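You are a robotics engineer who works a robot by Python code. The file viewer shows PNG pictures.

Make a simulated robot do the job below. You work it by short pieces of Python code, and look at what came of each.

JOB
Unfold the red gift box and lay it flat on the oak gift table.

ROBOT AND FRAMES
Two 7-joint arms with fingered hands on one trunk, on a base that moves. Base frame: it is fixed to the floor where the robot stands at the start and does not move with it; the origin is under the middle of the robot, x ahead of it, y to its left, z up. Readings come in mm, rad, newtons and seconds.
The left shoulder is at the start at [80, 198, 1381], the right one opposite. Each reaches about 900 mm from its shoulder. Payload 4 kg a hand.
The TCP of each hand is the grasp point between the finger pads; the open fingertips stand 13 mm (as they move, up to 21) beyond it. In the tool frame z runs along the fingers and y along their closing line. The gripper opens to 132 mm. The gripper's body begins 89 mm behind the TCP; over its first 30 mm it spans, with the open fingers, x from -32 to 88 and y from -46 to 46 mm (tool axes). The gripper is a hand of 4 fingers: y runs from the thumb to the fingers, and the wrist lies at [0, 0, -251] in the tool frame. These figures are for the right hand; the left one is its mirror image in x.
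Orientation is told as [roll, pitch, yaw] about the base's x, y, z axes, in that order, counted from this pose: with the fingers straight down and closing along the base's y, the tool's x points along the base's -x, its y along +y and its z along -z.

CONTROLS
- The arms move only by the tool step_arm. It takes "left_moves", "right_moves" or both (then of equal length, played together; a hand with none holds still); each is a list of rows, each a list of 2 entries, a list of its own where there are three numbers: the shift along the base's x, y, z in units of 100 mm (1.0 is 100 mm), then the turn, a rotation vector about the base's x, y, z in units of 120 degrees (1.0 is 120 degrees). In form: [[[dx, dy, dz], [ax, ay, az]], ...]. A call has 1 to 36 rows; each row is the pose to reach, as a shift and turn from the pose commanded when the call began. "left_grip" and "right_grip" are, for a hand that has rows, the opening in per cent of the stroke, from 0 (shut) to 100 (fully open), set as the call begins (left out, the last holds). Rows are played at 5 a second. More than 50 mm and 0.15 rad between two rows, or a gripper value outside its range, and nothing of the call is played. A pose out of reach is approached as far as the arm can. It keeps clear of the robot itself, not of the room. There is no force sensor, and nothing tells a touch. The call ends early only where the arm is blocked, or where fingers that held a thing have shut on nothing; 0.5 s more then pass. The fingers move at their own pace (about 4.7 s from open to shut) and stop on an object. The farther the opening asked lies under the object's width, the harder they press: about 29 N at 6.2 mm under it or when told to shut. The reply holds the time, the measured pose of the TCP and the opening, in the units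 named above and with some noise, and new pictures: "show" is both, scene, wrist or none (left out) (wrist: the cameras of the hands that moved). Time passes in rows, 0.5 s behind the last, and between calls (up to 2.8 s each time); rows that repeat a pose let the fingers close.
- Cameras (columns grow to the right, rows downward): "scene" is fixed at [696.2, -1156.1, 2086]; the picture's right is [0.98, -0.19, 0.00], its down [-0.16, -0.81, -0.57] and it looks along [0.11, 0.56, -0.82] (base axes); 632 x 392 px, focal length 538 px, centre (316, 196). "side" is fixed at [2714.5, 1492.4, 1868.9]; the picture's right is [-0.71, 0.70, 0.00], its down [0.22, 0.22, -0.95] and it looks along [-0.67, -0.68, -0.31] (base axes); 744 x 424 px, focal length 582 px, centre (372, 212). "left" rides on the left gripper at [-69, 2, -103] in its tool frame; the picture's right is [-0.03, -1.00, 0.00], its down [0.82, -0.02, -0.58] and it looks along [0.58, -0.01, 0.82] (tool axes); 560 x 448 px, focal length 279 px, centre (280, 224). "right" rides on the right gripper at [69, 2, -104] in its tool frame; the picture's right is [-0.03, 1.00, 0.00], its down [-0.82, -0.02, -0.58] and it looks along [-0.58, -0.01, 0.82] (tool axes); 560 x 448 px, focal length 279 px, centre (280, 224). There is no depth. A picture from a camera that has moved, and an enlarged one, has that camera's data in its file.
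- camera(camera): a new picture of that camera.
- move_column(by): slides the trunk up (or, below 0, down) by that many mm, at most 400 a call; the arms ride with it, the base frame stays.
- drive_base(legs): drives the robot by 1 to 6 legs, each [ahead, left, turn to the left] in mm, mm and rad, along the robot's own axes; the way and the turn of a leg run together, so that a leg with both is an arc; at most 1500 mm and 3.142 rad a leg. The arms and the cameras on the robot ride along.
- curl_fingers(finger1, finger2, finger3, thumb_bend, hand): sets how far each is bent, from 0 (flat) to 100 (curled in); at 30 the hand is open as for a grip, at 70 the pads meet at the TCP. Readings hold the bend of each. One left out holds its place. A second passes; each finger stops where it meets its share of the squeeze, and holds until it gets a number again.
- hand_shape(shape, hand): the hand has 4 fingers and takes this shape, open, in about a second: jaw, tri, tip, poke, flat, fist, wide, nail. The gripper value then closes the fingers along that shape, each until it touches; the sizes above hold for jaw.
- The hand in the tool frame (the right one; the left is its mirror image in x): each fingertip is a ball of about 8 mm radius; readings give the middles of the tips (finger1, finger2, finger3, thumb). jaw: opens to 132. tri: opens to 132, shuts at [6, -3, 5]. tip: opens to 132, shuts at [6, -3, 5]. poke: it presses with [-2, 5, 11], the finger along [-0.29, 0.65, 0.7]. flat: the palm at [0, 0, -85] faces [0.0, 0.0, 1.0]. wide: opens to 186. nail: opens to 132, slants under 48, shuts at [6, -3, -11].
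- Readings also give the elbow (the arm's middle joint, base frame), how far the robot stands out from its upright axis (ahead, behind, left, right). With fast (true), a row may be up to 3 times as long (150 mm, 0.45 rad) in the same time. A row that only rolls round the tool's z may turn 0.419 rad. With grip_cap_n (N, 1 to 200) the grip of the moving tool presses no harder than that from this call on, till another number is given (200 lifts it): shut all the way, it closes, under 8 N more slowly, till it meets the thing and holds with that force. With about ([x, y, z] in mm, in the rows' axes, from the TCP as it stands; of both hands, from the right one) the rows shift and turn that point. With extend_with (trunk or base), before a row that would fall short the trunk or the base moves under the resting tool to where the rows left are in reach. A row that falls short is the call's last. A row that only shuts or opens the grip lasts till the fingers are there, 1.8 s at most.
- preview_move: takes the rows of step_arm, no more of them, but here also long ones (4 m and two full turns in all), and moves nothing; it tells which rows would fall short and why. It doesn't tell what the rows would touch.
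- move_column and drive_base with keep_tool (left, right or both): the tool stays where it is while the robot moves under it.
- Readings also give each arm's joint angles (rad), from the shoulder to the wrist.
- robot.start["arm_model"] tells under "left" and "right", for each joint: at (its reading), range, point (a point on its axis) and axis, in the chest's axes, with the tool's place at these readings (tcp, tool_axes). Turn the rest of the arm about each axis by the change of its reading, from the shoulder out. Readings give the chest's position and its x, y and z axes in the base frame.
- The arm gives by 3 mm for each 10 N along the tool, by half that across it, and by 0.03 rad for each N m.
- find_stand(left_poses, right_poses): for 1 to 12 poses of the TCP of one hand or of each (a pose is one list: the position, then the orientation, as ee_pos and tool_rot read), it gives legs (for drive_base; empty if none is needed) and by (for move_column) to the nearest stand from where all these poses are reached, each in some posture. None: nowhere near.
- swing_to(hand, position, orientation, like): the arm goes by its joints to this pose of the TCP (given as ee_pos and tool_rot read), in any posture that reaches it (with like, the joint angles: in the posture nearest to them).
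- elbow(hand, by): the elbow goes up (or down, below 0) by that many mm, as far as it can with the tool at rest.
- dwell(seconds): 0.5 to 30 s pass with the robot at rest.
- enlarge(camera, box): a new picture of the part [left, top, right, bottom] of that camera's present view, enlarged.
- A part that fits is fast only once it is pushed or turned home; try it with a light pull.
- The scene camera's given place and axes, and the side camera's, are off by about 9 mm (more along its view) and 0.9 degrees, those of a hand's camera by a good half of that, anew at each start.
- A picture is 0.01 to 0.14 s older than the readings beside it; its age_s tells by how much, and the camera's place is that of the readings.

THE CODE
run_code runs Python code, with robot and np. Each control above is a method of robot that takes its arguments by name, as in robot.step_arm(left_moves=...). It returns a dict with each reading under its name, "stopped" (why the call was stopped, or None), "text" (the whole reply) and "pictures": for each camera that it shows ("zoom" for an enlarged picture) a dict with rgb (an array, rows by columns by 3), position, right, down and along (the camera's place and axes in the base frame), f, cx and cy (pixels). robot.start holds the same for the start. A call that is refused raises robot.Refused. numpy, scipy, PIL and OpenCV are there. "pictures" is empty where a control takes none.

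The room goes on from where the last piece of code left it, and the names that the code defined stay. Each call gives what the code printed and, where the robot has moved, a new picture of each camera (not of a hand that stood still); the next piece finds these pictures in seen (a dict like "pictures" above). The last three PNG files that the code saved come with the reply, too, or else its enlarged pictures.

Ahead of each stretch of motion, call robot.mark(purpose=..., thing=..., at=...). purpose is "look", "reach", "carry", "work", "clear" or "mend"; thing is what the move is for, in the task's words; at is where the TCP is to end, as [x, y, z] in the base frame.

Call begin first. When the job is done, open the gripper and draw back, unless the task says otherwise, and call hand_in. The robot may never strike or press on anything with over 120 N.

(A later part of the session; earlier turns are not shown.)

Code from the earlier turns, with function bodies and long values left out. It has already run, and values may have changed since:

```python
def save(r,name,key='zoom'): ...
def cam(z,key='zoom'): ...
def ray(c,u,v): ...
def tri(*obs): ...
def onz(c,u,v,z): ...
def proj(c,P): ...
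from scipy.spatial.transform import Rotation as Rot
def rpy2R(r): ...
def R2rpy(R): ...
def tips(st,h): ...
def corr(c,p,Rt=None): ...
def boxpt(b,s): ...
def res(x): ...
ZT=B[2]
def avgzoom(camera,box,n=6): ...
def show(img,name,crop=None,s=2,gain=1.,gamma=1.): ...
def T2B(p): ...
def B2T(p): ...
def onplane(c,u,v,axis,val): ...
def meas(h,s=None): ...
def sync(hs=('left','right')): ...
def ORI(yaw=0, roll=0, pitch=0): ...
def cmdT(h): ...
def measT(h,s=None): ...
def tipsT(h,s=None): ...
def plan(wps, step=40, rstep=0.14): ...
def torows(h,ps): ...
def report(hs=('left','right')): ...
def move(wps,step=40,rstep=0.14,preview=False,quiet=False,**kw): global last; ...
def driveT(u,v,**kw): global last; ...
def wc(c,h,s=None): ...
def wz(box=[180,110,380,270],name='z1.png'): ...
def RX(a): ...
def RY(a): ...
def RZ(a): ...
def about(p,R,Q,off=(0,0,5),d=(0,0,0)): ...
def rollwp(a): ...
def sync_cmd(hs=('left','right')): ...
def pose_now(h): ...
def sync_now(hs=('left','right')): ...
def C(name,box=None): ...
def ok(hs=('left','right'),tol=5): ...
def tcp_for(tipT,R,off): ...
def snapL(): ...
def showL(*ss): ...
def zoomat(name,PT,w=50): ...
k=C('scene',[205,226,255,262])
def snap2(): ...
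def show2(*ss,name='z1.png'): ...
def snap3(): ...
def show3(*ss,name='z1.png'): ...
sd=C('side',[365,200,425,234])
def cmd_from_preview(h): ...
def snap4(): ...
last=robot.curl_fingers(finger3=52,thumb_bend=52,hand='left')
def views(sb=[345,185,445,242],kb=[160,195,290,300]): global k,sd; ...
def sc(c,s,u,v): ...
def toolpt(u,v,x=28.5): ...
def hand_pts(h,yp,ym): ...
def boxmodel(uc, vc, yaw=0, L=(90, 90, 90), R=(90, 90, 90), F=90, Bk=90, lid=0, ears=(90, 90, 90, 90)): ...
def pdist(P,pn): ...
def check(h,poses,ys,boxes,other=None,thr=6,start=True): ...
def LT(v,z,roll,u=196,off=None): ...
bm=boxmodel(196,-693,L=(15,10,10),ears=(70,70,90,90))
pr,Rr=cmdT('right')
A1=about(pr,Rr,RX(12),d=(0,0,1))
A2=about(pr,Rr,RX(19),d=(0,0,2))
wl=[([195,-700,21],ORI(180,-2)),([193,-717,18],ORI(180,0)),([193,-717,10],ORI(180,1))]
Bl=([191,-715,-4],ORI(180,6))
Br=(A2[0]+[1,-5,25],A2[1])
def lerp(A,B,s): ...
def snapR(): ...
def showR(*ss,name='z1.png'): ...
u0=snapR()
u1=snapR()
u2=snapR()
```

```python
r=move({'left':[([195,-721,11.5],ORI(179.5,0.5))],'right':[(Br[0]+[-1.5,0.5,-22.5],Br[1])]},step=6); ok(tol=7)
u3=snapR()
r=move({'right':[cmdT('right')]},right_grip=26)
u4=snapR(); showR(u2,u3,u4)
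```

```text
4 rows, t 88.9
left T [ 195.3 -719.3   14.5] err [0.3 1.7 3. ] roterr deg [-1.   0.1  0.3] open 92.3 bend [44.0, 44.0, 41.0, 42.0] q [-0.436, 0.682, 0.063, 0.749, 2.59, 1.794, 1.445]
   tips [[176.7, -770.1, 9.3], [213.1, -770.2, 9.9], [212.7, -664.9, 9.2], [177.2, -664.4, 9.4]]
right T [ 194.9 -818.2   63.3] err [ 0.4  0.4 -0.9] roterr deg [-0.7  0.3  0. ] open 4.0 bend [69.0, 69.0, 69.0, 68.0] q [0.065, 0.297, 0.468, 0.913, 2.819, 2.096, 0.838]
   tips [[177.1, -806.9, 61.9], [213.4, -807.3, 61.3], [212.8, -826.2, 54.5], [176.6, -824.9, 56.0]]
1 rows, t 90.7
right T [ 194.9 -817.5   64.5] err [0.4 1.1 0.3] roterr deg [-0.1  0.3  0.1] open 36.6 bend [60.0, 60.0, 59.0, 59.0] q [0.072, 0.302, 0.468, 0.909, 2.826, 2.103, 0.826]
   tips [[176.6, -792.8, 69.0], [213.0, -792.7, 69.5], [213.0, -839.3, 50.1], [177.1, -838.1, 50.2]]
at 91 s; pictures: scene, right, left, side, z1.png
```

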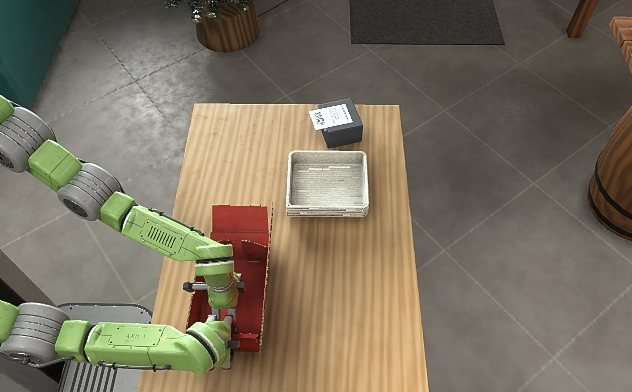

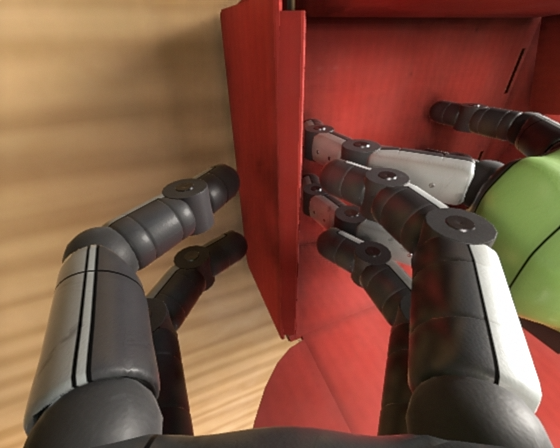

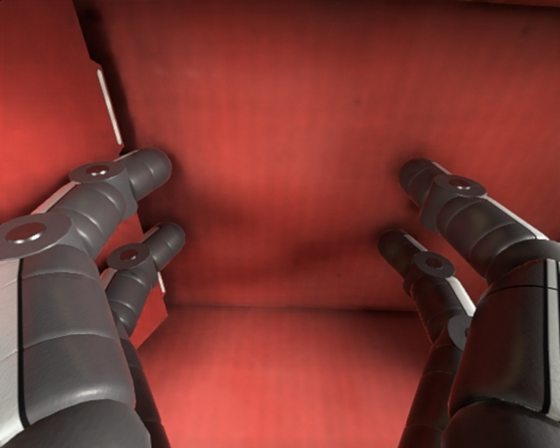

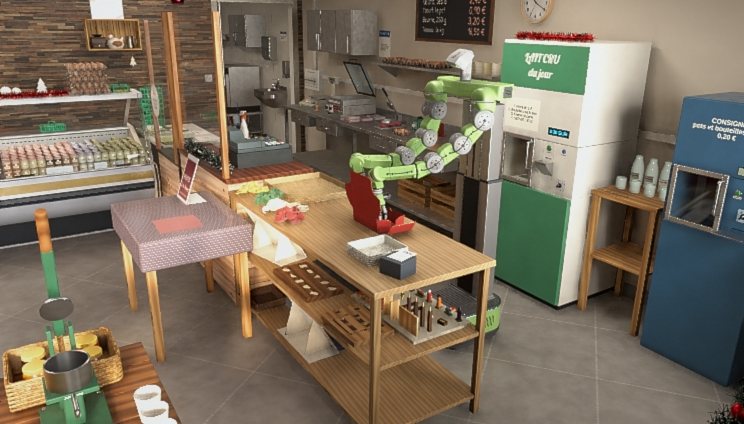

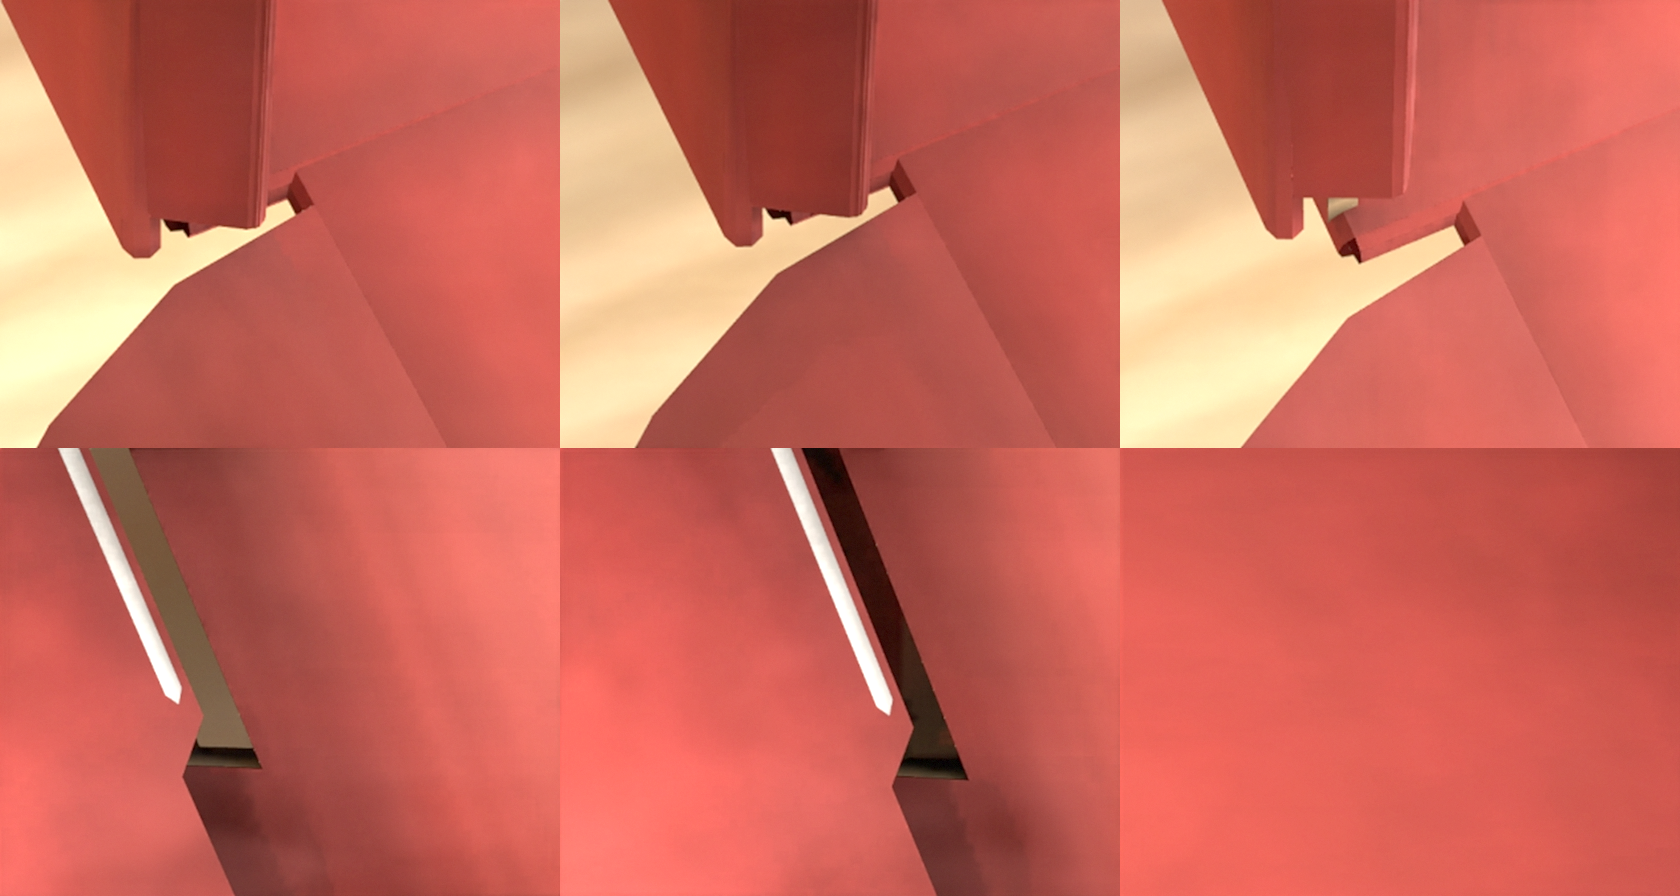

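```python
bm=boxmodel(197,-697,L=(6,20,20),ears=(70,70,90,90),F=85,Bk=85)
wl=[([195,-716,25],ORI(180,-1)),([196,-680,32],ORI(180,-9)),([196,-645,29],ORI(180,-17))]
check('left',wl+[([196,-645,12],ORI(180,-17))],[(52,52),(40,40),(25,25),(8,8)],bm,('right',cmdT('right'),(25,25)),thr=10)
move({'left':wl+[([196,-645,12],ORI(180,-17))]},preview=True)
robot.mark(purpose='reach',thing='red gift box',at=T2B([196,-645,14]).tolist())
r=move({'left':wl},step=[7,7,7],left_grip=0); ok()
views(sb=[335,170,455,248],kb=[150,190,320,380])
```

```text
seg 0 [ 195 -716   25] Mdist-base 2, Mdist-table 5, Mtip-base -3, Mtip-table 0, Pdist-base 1, Pdist-table 4, Pmid-hand 6, Pprox-hand 4, Ptip-base -3, Ptip-table -0
 seg 1 [ 196 -680   32] Mtip-base 8
 seg 2 [ 196 -645   29] Mdist-base 9, Mtip-base 6, Mtip-table 9
 seg 3 [ 196 -645   12] Mdist-base -4, Mdist-table -1, Mmid-base 7, Mtip-base -6, Mtip-table -3, Pdist-base 3, Pdist-table 6, Ptip-base -1, Ptip-table 2
4 rows every row is in reach
left fingertips at the last pose, as now bent (base frame): [[577.0, -566.0, 847.0], [612.0, -573.0, 847.0], [634.0, -470.0, 814.0], [598.0, -463.0, 814.0]]
15 rows, t 94.2
left T [ 194.3 -643.1   28.5] err [-1.7  1.9 -0.5] roterr deg [-0.2  0.2  0.1] open 3.2 bend [70.0, 69.0, 68.0, 68.0] q [-0.164, 0.428, 0.192, 1.014, 2.815, 1.927, 1.126]
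   tips [[176.2, -651.8, 25.0], [211.5, -654.0, 25.1], [212.7, -634.2, 20.6], [175.6, -633.3, 19.8]]
at 94 s; pictures: scene, left, side, z1.png, z2.png
```

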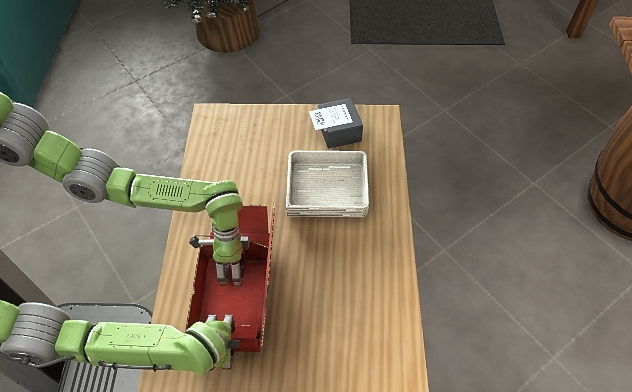

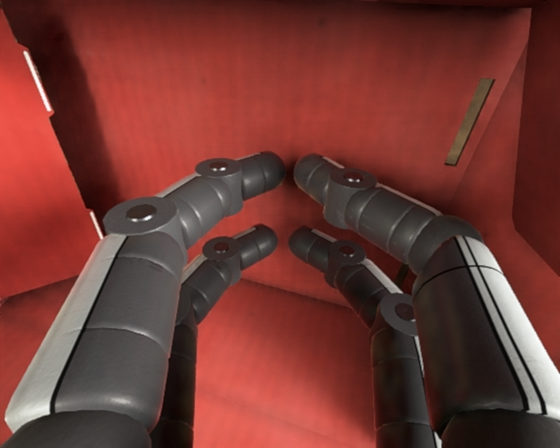

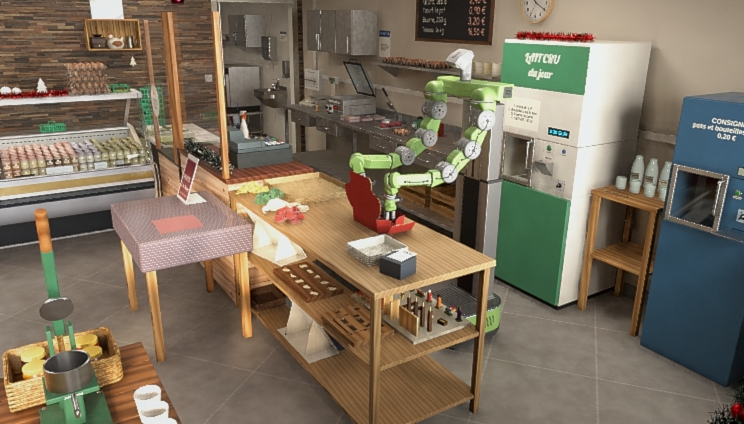

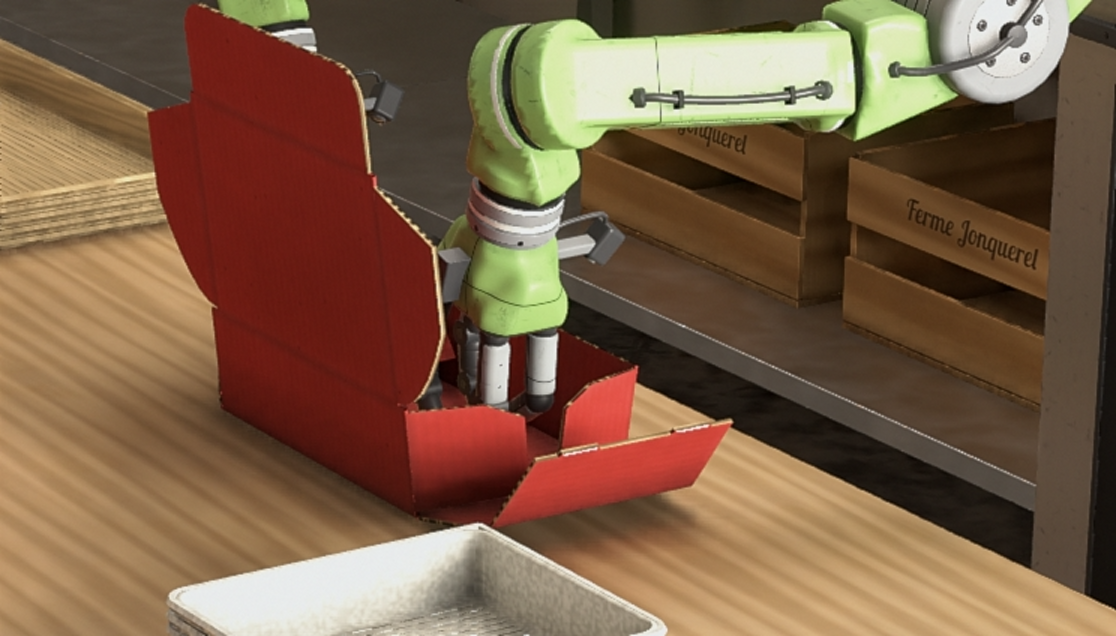

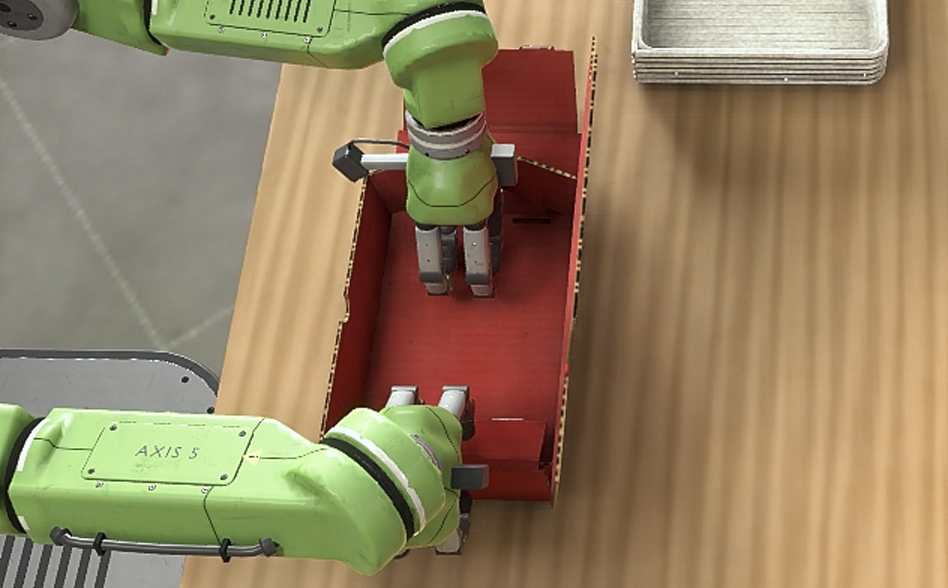

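```python
L_=C('left');R_=C('right');show(R_['rgb'],'z3.png',s=2,gain=1.2,gamma=.8)
for nm,o in dict(bead_b=((L_,92,211),sc(k,1.5,492,419))).items():
    x,e=tri(*o);print(nm,B2T(x),e)
print('apex',B2T(onz(k,540/1.5,462/1.5,ZT+76)),B2T(onz(k,548/1.5,470/1.5,ZT+73)),'corner',B2T(onz(k,552/1.5,500/1.5,ZT)))
print('slot',B2T(onz(k,514/1.5,221/1.5,ZT+3)),B2T(onz(k,551/1.5,221/1.5,ZT+3)),B2T(onz(L_,488,79,ZT+3)),B2T(onz(L_,450,165,ZT+3)))
```

```text
bead_b [ 223.9 -765.2   23.6] [1.9, 1.9]
apex [ 271.9 -817.2   76. ] [ 277.9 -822.1   73. ] corner [ 274.2 -819.8    0. ]
slot [ 225.1 -580.     3. ] [ 256.6 -579.7    3. ] [ 138.2 -574.4    3. ] [ 170.8 -575.4    3. ]
at 94 s; pictures: z3.png
```

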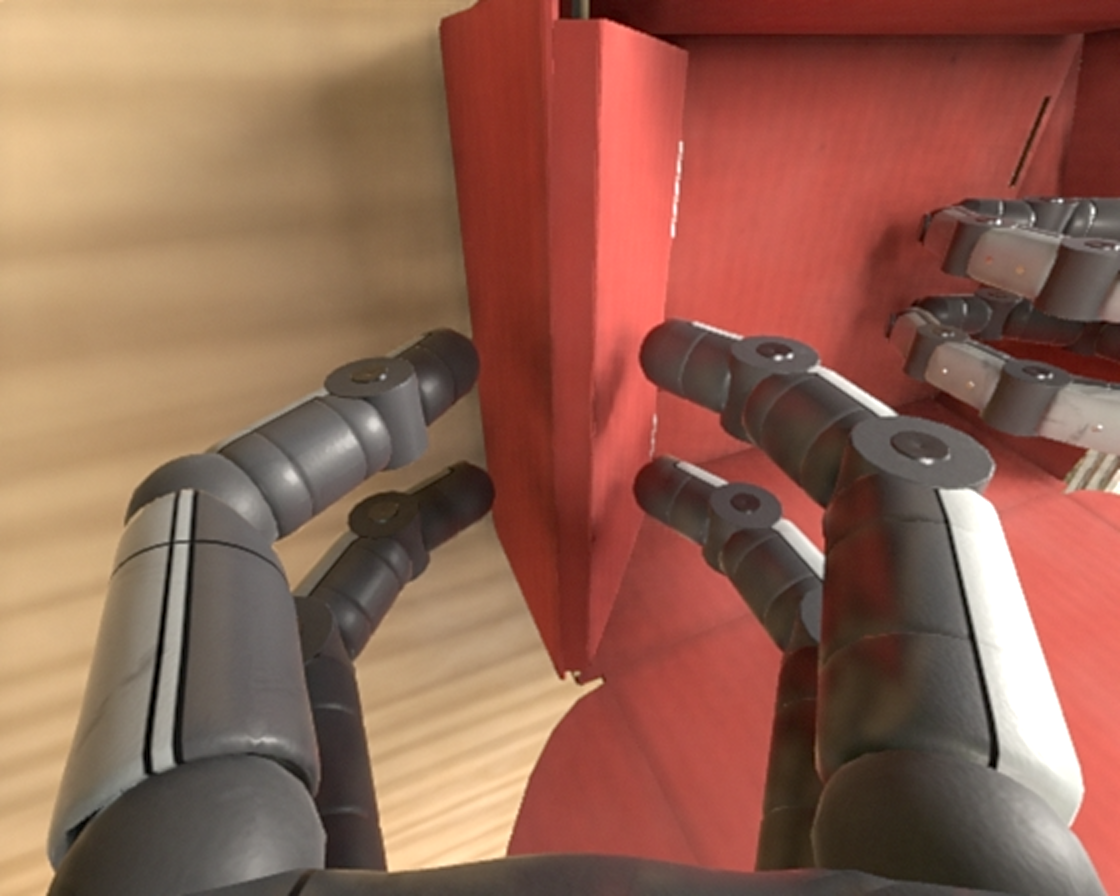

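```python
def RTp(v,z,roll,ty,u=195):
    R=ORI(0,roll); return (tcp_for([u,v,z],R,[0,ty,5]),R)
hold=([196,-645,11],ORI(180,-16.5))
r=move({'left':[hold],'right':[RTp(-805,76,22,25)]},step=6); ok(tol=6)
robot.mark(purpose='work',thing='red gift box',at=T2B(RTp(-840,78.5,21,25)[0]).tolist())
r=move({'right':[RTp(-812,77.5,22,25),RTp(-824,78,22,25),RTp(-840,78.5,21,25)]},step=4.5); ok(tol=7)
views(sb=[315,170,455,255],kb=[150,200,340,392])
```

```text
3 rows, t 95.4
left T [ 196.  -639.8   13.5] err [-0.   5.2  2.5] roterr deg [-0.1  0.1 -0. ] open 0.1 bend [71.0, 72.0, 71.0, 72.0] q [-0.166, 0.457, 0.154, 0.967, 2.838, 1.855, 1.148]
   tips [[178.3, -646.0, 10.3], [214.3, -645.7, 9.1], [214.1, -635.3, 8.1], [178.5, -637.3, 8.0]]
right T [ 194.2 -827.5   70.8] err [-0.8  2.5 -0.5] roterr deg [-0.1  0.3  0.1] open 36.6 bend [60.0, 60.0, 59.0, 59.0] q [0.084, 0.295, 0.49, 0.913, 2.789, 2.138, 0.798]
   tips [[175.9, -802.8, 74.9], [212.3, -802.7, 75.4], [212.3, -849.6, 56.8], [176.4, -848.5, 56.8]]
9 rows, t 97.9
right T [ 197.3 -867.6   76.9] err [ 2.3 -2.5  2.7] roterr deg [0.3 0.  0.2] open 35.6 bend [62.0, 63.0, 59.0, 59.0] q [0.154, 0.312, 0.503, 0.888, 2.752, 2.18, 0.705]
   tips [[179.6, -847.0, 80.6], [215.4, -846.0, 80.9], [215.5, -889.8, 63.2], [179.5, -888.7, 63.1]]
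at 99 s; pictures: scene, right, left, side, z1.png, z2.png
```

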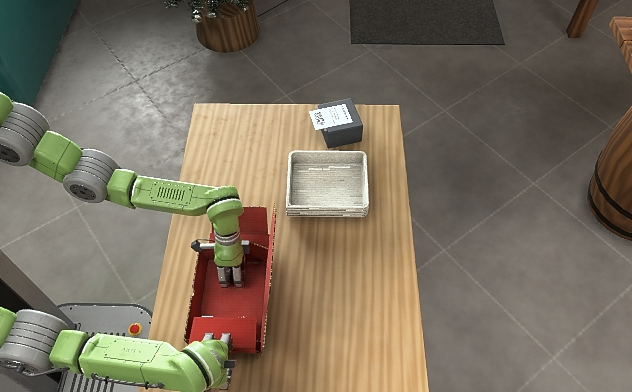

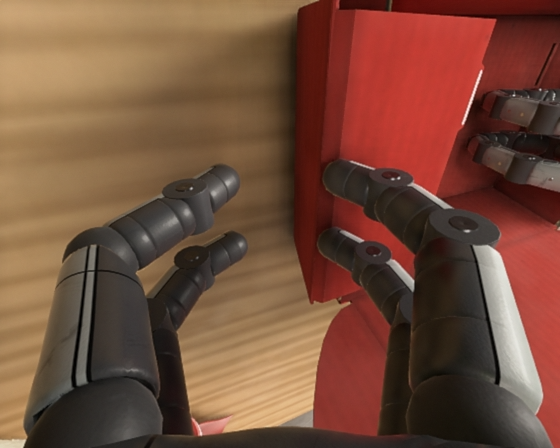

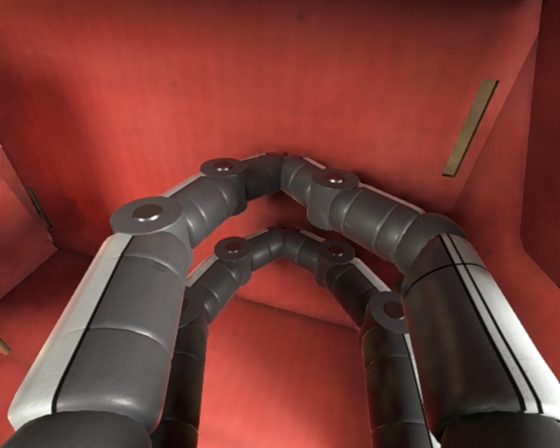

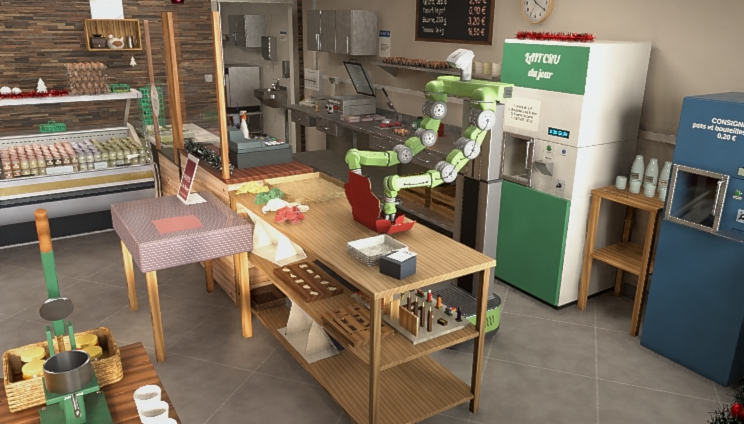

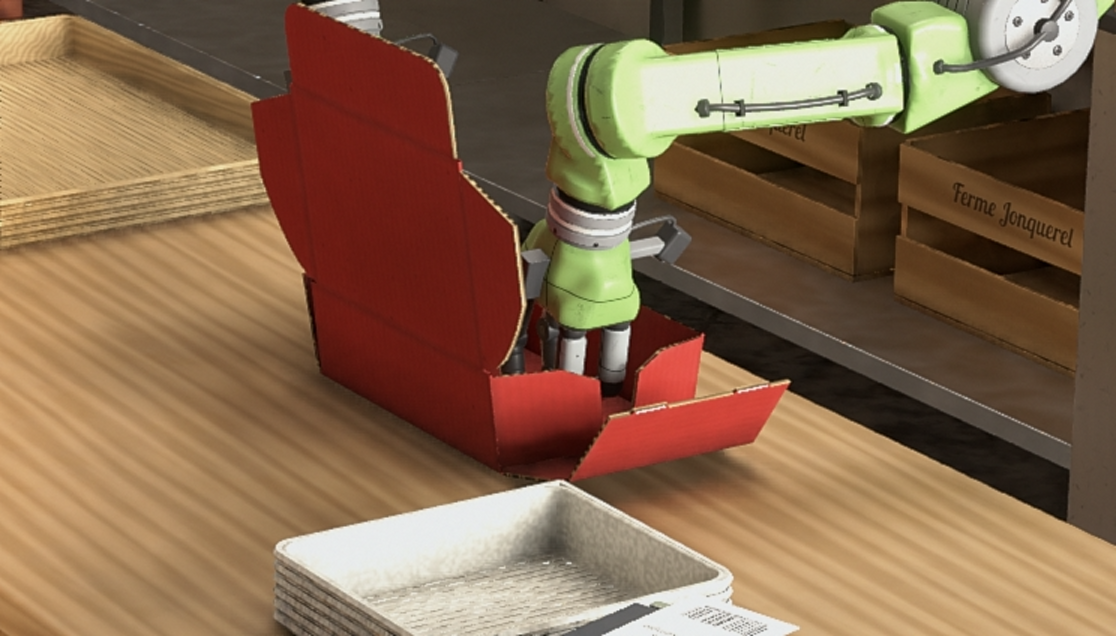

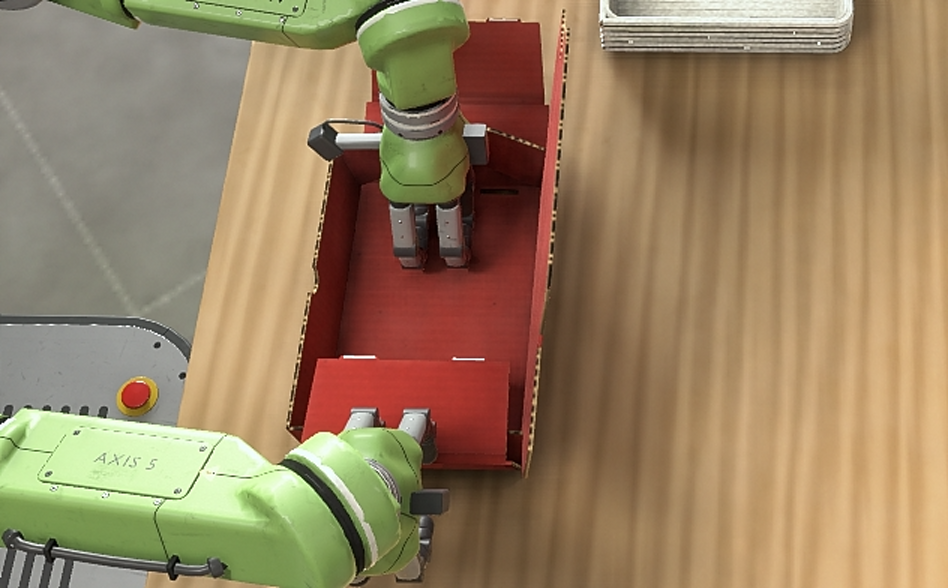

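```python
R_=C('right');x,e=tri((R_,465,124),sc(k,1.5,375,357));print(B2T(x),e)
bm=boxmodel(196,-697,L=(6,20,20),R=(75,30,65),ears=(70,70,85,85),F=82,Bk=82)
wr=[([195,-868,112],ORI(0,16)),([195,-850,140],ORI(0,0)),([195,-812,142],ORI(0,-20))]
check('right',wr,[(32,32),(45,45),(50,50)],bm,('left',measT('left'),(6,6)),thr=14)
robot.mark(purpose='reach',thing='red gift box',at=T2B([195,-800,85]).tolist())
r=move({'right':wr},step=18,rstep=.1,right_grip=64); ok(['right'])
views(sb=[315,170,455,255],kb=[150,200,340,392]);R_=C('right');L_=C('left')
```

```text
[ 166.6 -764.2   75.2] [1.0, 1.0]
 seg 0 [ 195 -868  112] Pdist-Rin 3, Pdist-Rout 11, Pdist-Rstrip 4, Pdist-earBR 6, Pdist-earFR 6, Ptip-Rin -2, Ptip-Rout 7, Ptip-Rstrip -1, Ptip-earBR 3, Ptip-earFR 3
 seg 1 [ 195 -850  140] 
 seg 2 [ 195 -812  142] 
10 rows, t 101.3
right T [ 196.3 -813.   142.7] err [ 1.3 -1.   0.7] roterr deg [-0.3 -0.1  0.3] open 82.7 bend [44.0, 45.0, 44.0, 46.0] q [-0.302, 0.321, 0.723, 0.766, 1.854, 2.429, 0.836]
   tips [[178.3, -768.1, 120.2], [214.4, -767.9, 120.4], [214.9, -862.2, 155.7], [178.5, -861.5, 155.3]]
at 101 s; pictures: scene, right, side, z1.png, z2.png
```

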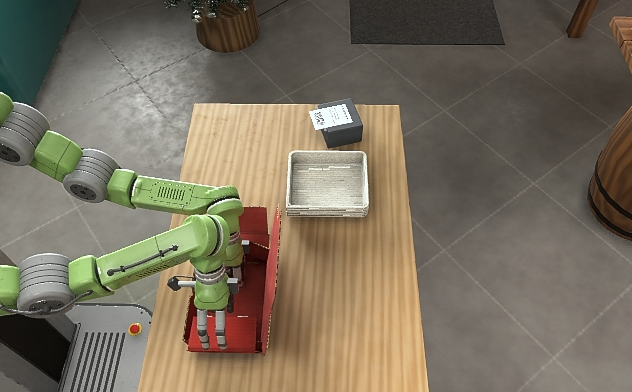

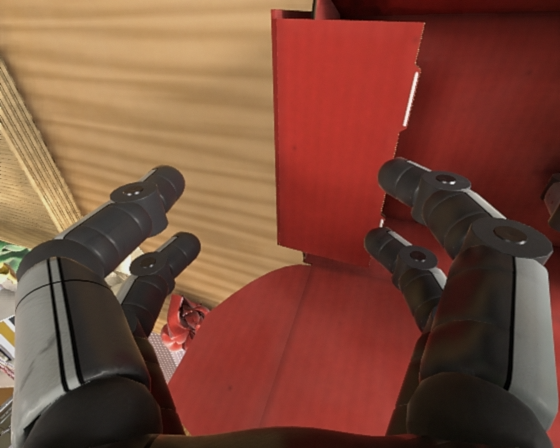

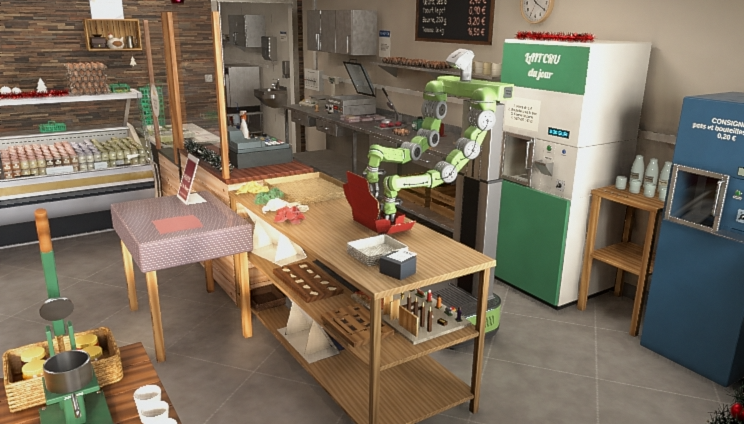

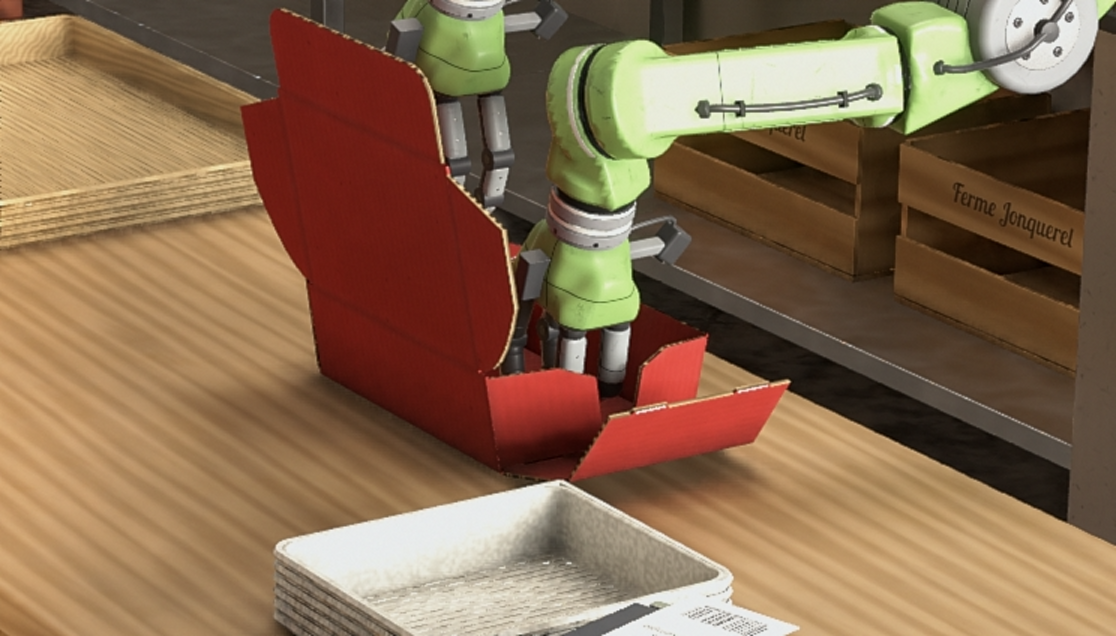

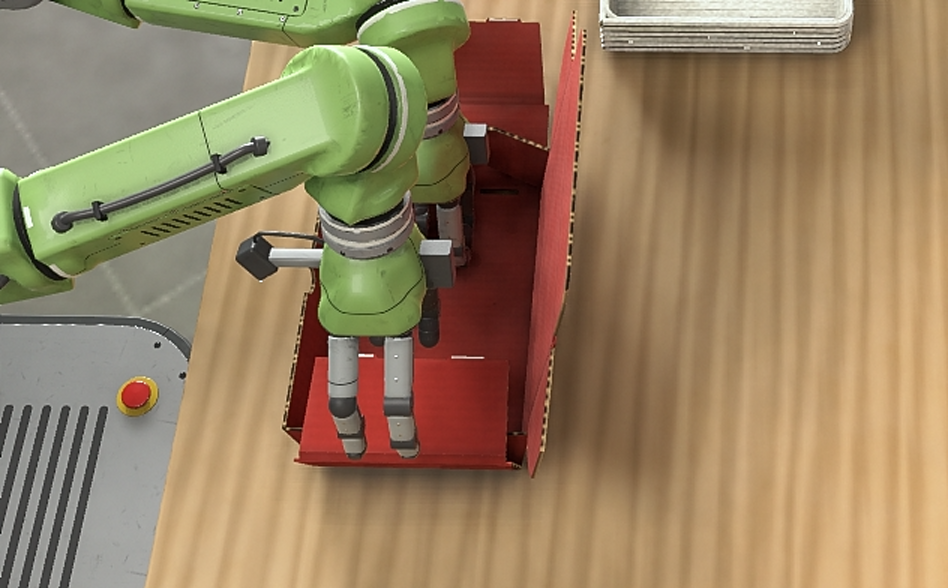

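```python
for nm,o in dict(bead=((R_,405,126),sc(k,1.5,374,355)),edge_f=((R_,424,23),sc(k,1.5,315,357)),apex_f=((R_,272,10),sc(k,1.5,294,462)),hinge_b=((R_,281,245),sc(k,1.5,506,457))).items():
    x,e=tri(*o);print(nm,B2T(x),e)
bm=boxmodel(196,-695,L=(6,20,20),R=(70,38,70),ears=(70,70,85,85),F=79,Bk=79)
o,a,b=bm['Rin'];print(o,o+b)
hk=[RTp(-752,100,-21,50),RTp(-748,80,-22,50),RTp(-750,62,-22,50),RTp(-761,59,-23,50)]
check('right',hk,(50,50),bm,('left',measT('left'),(6,6)),thr=14)
sw=[RTp(-783,76,-26,40),RTp(-796,90,-26,40),RTp(-816,97,-25,40),RTp(-854,93,-22,40),RTp(-892,73,-20,40),RTp(-925,51,-17,40),RTp(-942,31,-15,40),RTp(-948,14,-14,40),RTp(-948,6,-14,40)]
r=move({'right':hk+sw},preview=True)
```

```text
bead [ 166.5 -766.7   85.4] [0.8, 0.8]
edge_f [ 123.8 -769.6   89.5] [0.3, 0.3]
apex_f [ 115.8 -843.5   70.4] [1.0, 1.0]
hinge_b [ 271.3 -839.8   74.1] [0.1, 0.1]
[ 122.  -839.8   75. ] [ 122.  -769.9   77.4]
 seg 0 [ 195. -797.  123.] 
 seg 1 [ 195. -792.  103.] Ptip-Rin 12
 seg 2 [ 195. -794.   85.] Pdist-Rin 13, Ptip-Rin 12
 seg 3 [ 195. -805.   83.] Pdist-Rin 7, Pmid-Rin 10, Ptip-Rin 11
15 rows every row is in reach
right fingertips at the last pose, as now bent (base frame): [[526.0, -801.0, 827.0], [561.0, -810.0, 827.0], [540.0, -905.0, 852.0], [505.0, -897.0, 852.0]]
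at 101 s; pictures: scene, side
```

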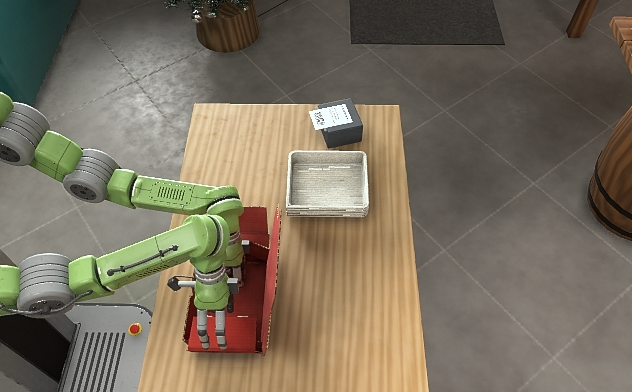

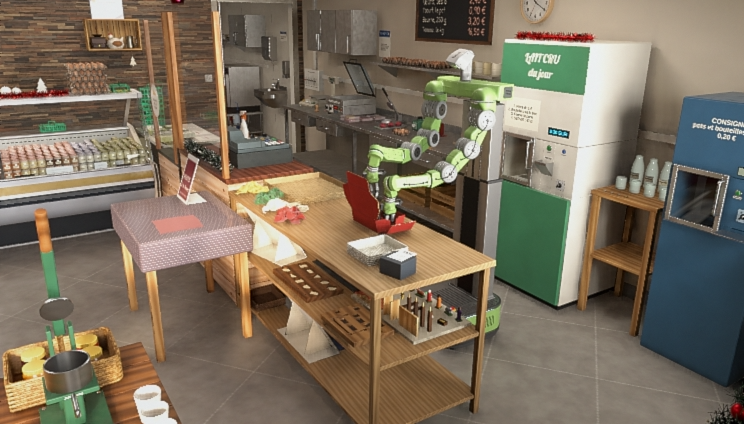

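```python
for nm,a,b in (('backear root top',(548,148),(487,378)),):
    x,e=tri(sc(k,1.5,*a),sc(sd,1.5,*b));print(nm,B2T(x),e)
s2=C('side',[368,205,420,235]);show(s2['rgb'],'z1.png',s=2)
print('front top R',B2T(onz(k,283/1.5,428/1.5,ZT+71)),'front top L',onplane(sd,707/1.5,336/1.5,1,-573))
print('flap',[onplane(sd,a/1.5,b/1.5,1,v) for a,b,v in ((507,230,-518),(516,305,-518),(450,178,-582),(430,80,-590))])
bm=boxmodel(196,-695,L=(6,20,20),R=(70,38,62),ears=(70,70,85,85),F=79,Bk=79)
wl=[([196,-642,40],ORI(165,-10)),([196,-630,47],ORI(125,-4)),([196,-612,47],ORI(90,0)),([196,-558,44],ORI(90,0))]
check('left',wl,(6,6),bm,('right',measT('right'),(50,50)),thr=12)
bm2=boxmodel(196,-695,L=(6,20,20),R=(70,38,62),ears=(0,0,85,85),F=79,Bk=79)
check('left',[wl[-1],([196,-507,38],ORI(90,0))],(74,74),bm2,thr=12,start=False)
pf=([277,-549,193],ORI(90,-15))
r=move({'left':wl+[([196,-507,38],ORI(90,0)),([200,-520,230],ORI(90,-10)),([300,-540,245],ORI(90,-15,-5)),pf]},step=100,rstep=.4,preview=True)
```

```text
backear root top [ 287.6 -579.4   71.2] [1.7, 1.7]
front top R [ 102.9 -818.3   71. ] front top L [ 109.5 -573.    71.8]
flap [array([ 315.4, -518. ,  196.9]), array([ 307.4, -518. ,  143.6]), array([ 319.3, -582. ,  216.9]), array([ 330.7, -590. ,  284.4])]
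 seg 0 [ 196 -642   40] Mdist-base -0, Mdist-table 3, Mmid-base 11, Mtip-base -3, Mtip-table 0, Pdist-base 4, Pdist-table 7, Ptip-base 0, Ptip-table 3
 seg 1 [ 196 -630   47] 
 seg 2 [ 196 -612   47] 
 seg 3 [ 196 -558   44] Mdist-earBL -7, Mmid-earBL -11, Mprox-earBL -1, Mtip-earBL 2, Pdist-earFL -7, Pmid-earFL -11, Pprox-earFL -1, Ptip-earFL 2
 seg 0 [ 196 -507   38] Mdist-B 5, Mdist-Lin 4, Mdist-earBL 3, Mtip-B 3, Mtip-Lin 1, Mtip-earBL 1, Pdist-F 5, Pdist-Lin 4, Pdist-earFL 3, Ptip-F 3, Ptip-Lin 1, Ptip-earFL 1
12 rows every row is in reach
left fingertips at the last pose, as now bent (base frame): [[703.0, -423.0, 1007.0], [697.0, -457.0, 1016.0], [706.0, -459.0, 1017.0], [711.0, -423.0, 1008.0]]
at 101 s; pictures: scene, side, z1.png
```

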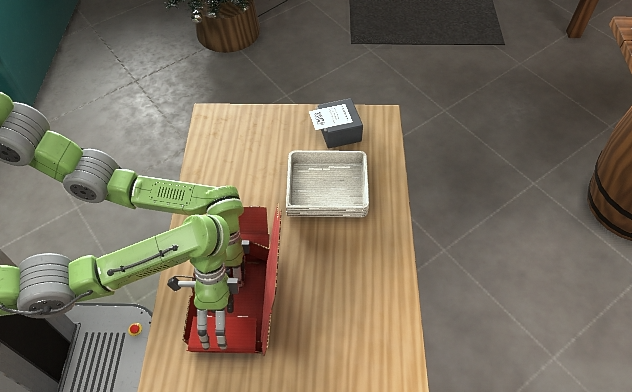

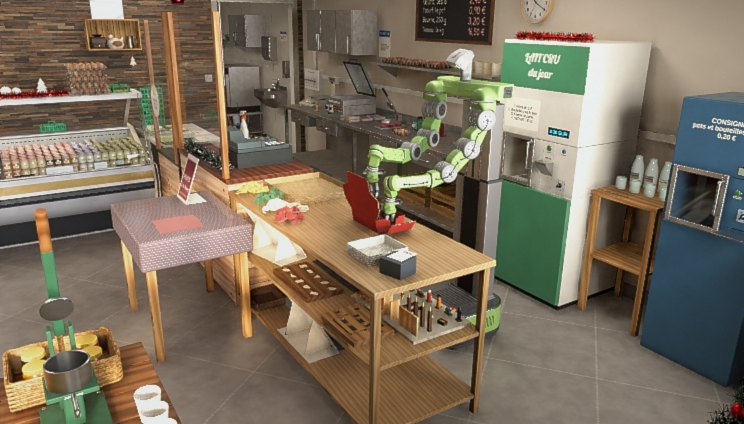

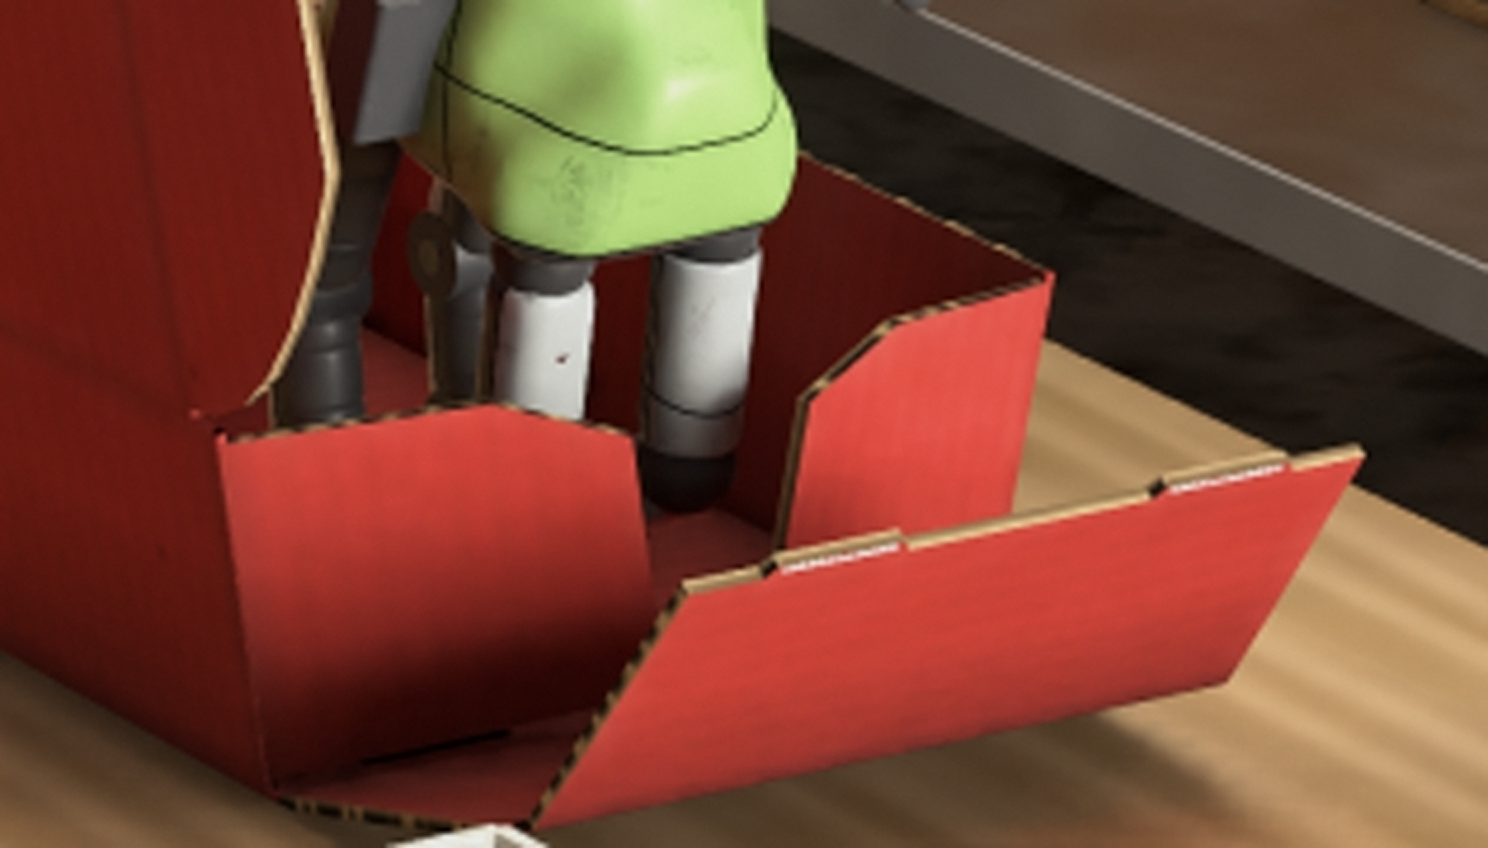

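```python
robot.mark(purpose='work',thing='red gift box',at=T2B([196,-509,38]).tolist())
r=move({'left':wl},step=[14,30,30,14]); ok(['left'])
r=move({'left':[([196,-535,41],ORI(90,0)),([196,-510,38],ORI(90,0))]},step=[3.2,3.2],left_grip=100); ok(['left'])
views(sb=[335,170,455,248],kb=[150,180,320,330])
```

```text
18 rows, t 105.4
left T [ 193.1 -553.7   43.5] err [-2.9  4.3 -0.5] roterr deg [0.2 0.5 0. ] open 2.5 bend [72.0, 72.0, 71.0, 69.0] q [-0.14, 0.328, 0.41, 0.942, 2.431, 2.082, -0.564]
   tips [[189.2, -535.5, 39.2], [188.6, -572.3, 38.9], [199.5, -571.3, 39.5], [200.0, -534.4, 40.0]]
Traceback (most recent call last):
  File "code69", line 3, in <module>
    r=move({'left':wl},step=[14,30,30,14]); ok(['left'])
                                            ~~^^^^^^^^^^
  File "code24", line 4, in ok
    if last['stopped'] or np.linalg.norm(measT(h)[0]-cmdT(h)[0])>tol: raise RuntimeError('off track '+h)
                                                                      ^^^^^^^^^^^^^^^^^^^^^^^^^^^^^^^^^^
RuntimeError: off track left
at 105 s; pictures: scene, left, side
```

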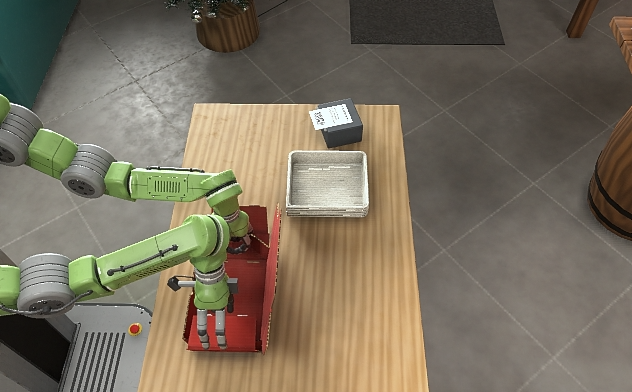

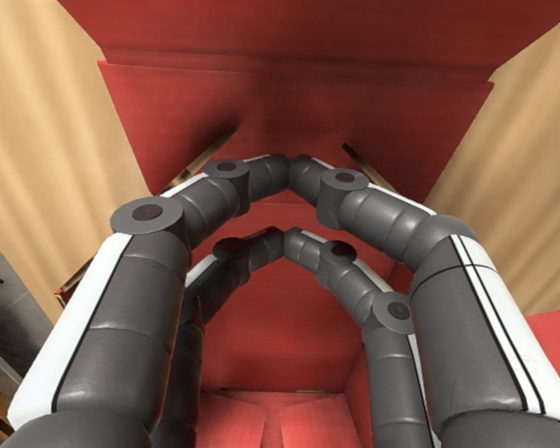

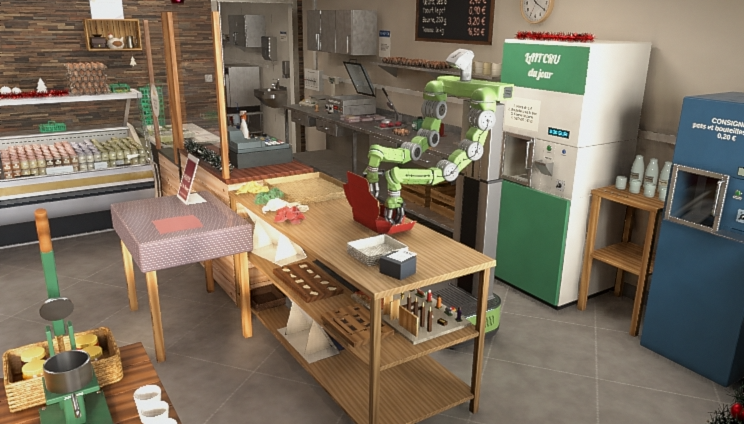

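```python
sync_now(['left']); print(cmdT('left')[0])
L_=C('left')
print('apex corners',B2T(onz(L_,98,62,ZT+5)),B2T(onz(L_,494,83,ZT+5)),'front hinge top',B2T(onz(L_,60,295,ZT+71)))
r=move({'left':[([196,-533,41],ORI(90,0)),([196,-506,38],ORI(90,0))]},step=[3.0,3.4],left_grip=100); ok(['left'])
views(sb=[335,170,455,248],kb=[150,180,320,330])
```

```text
[ 191.6 -553.4   43.2]
apex corners [ 110.3 -499.2    5. ] [ 289.9 -502.6    5. ] front hinge top [ 103.3 -577.2   71. ]
15 rows, t 109.4
left T [ 197.3 -507.3   37.4] err [ 1.3 -1.3 -0.6] roterr deg [-0.1 -0.1  0. ] open 131.5 bend [30.0, 30.0, 30.0, 28.0] q [-0.044, 0.33, 0.403, 0.935, 2.459, 2.046, -0.641]
   tips [[122.9, -489.5, 32.7], [123.2, -525.0, 32.0], [271.0, -525.1, 32.4], [271.3, -489.3, 32.7]]
at 109 s; pictures: scene, left, side, z1.png, z2.png
```

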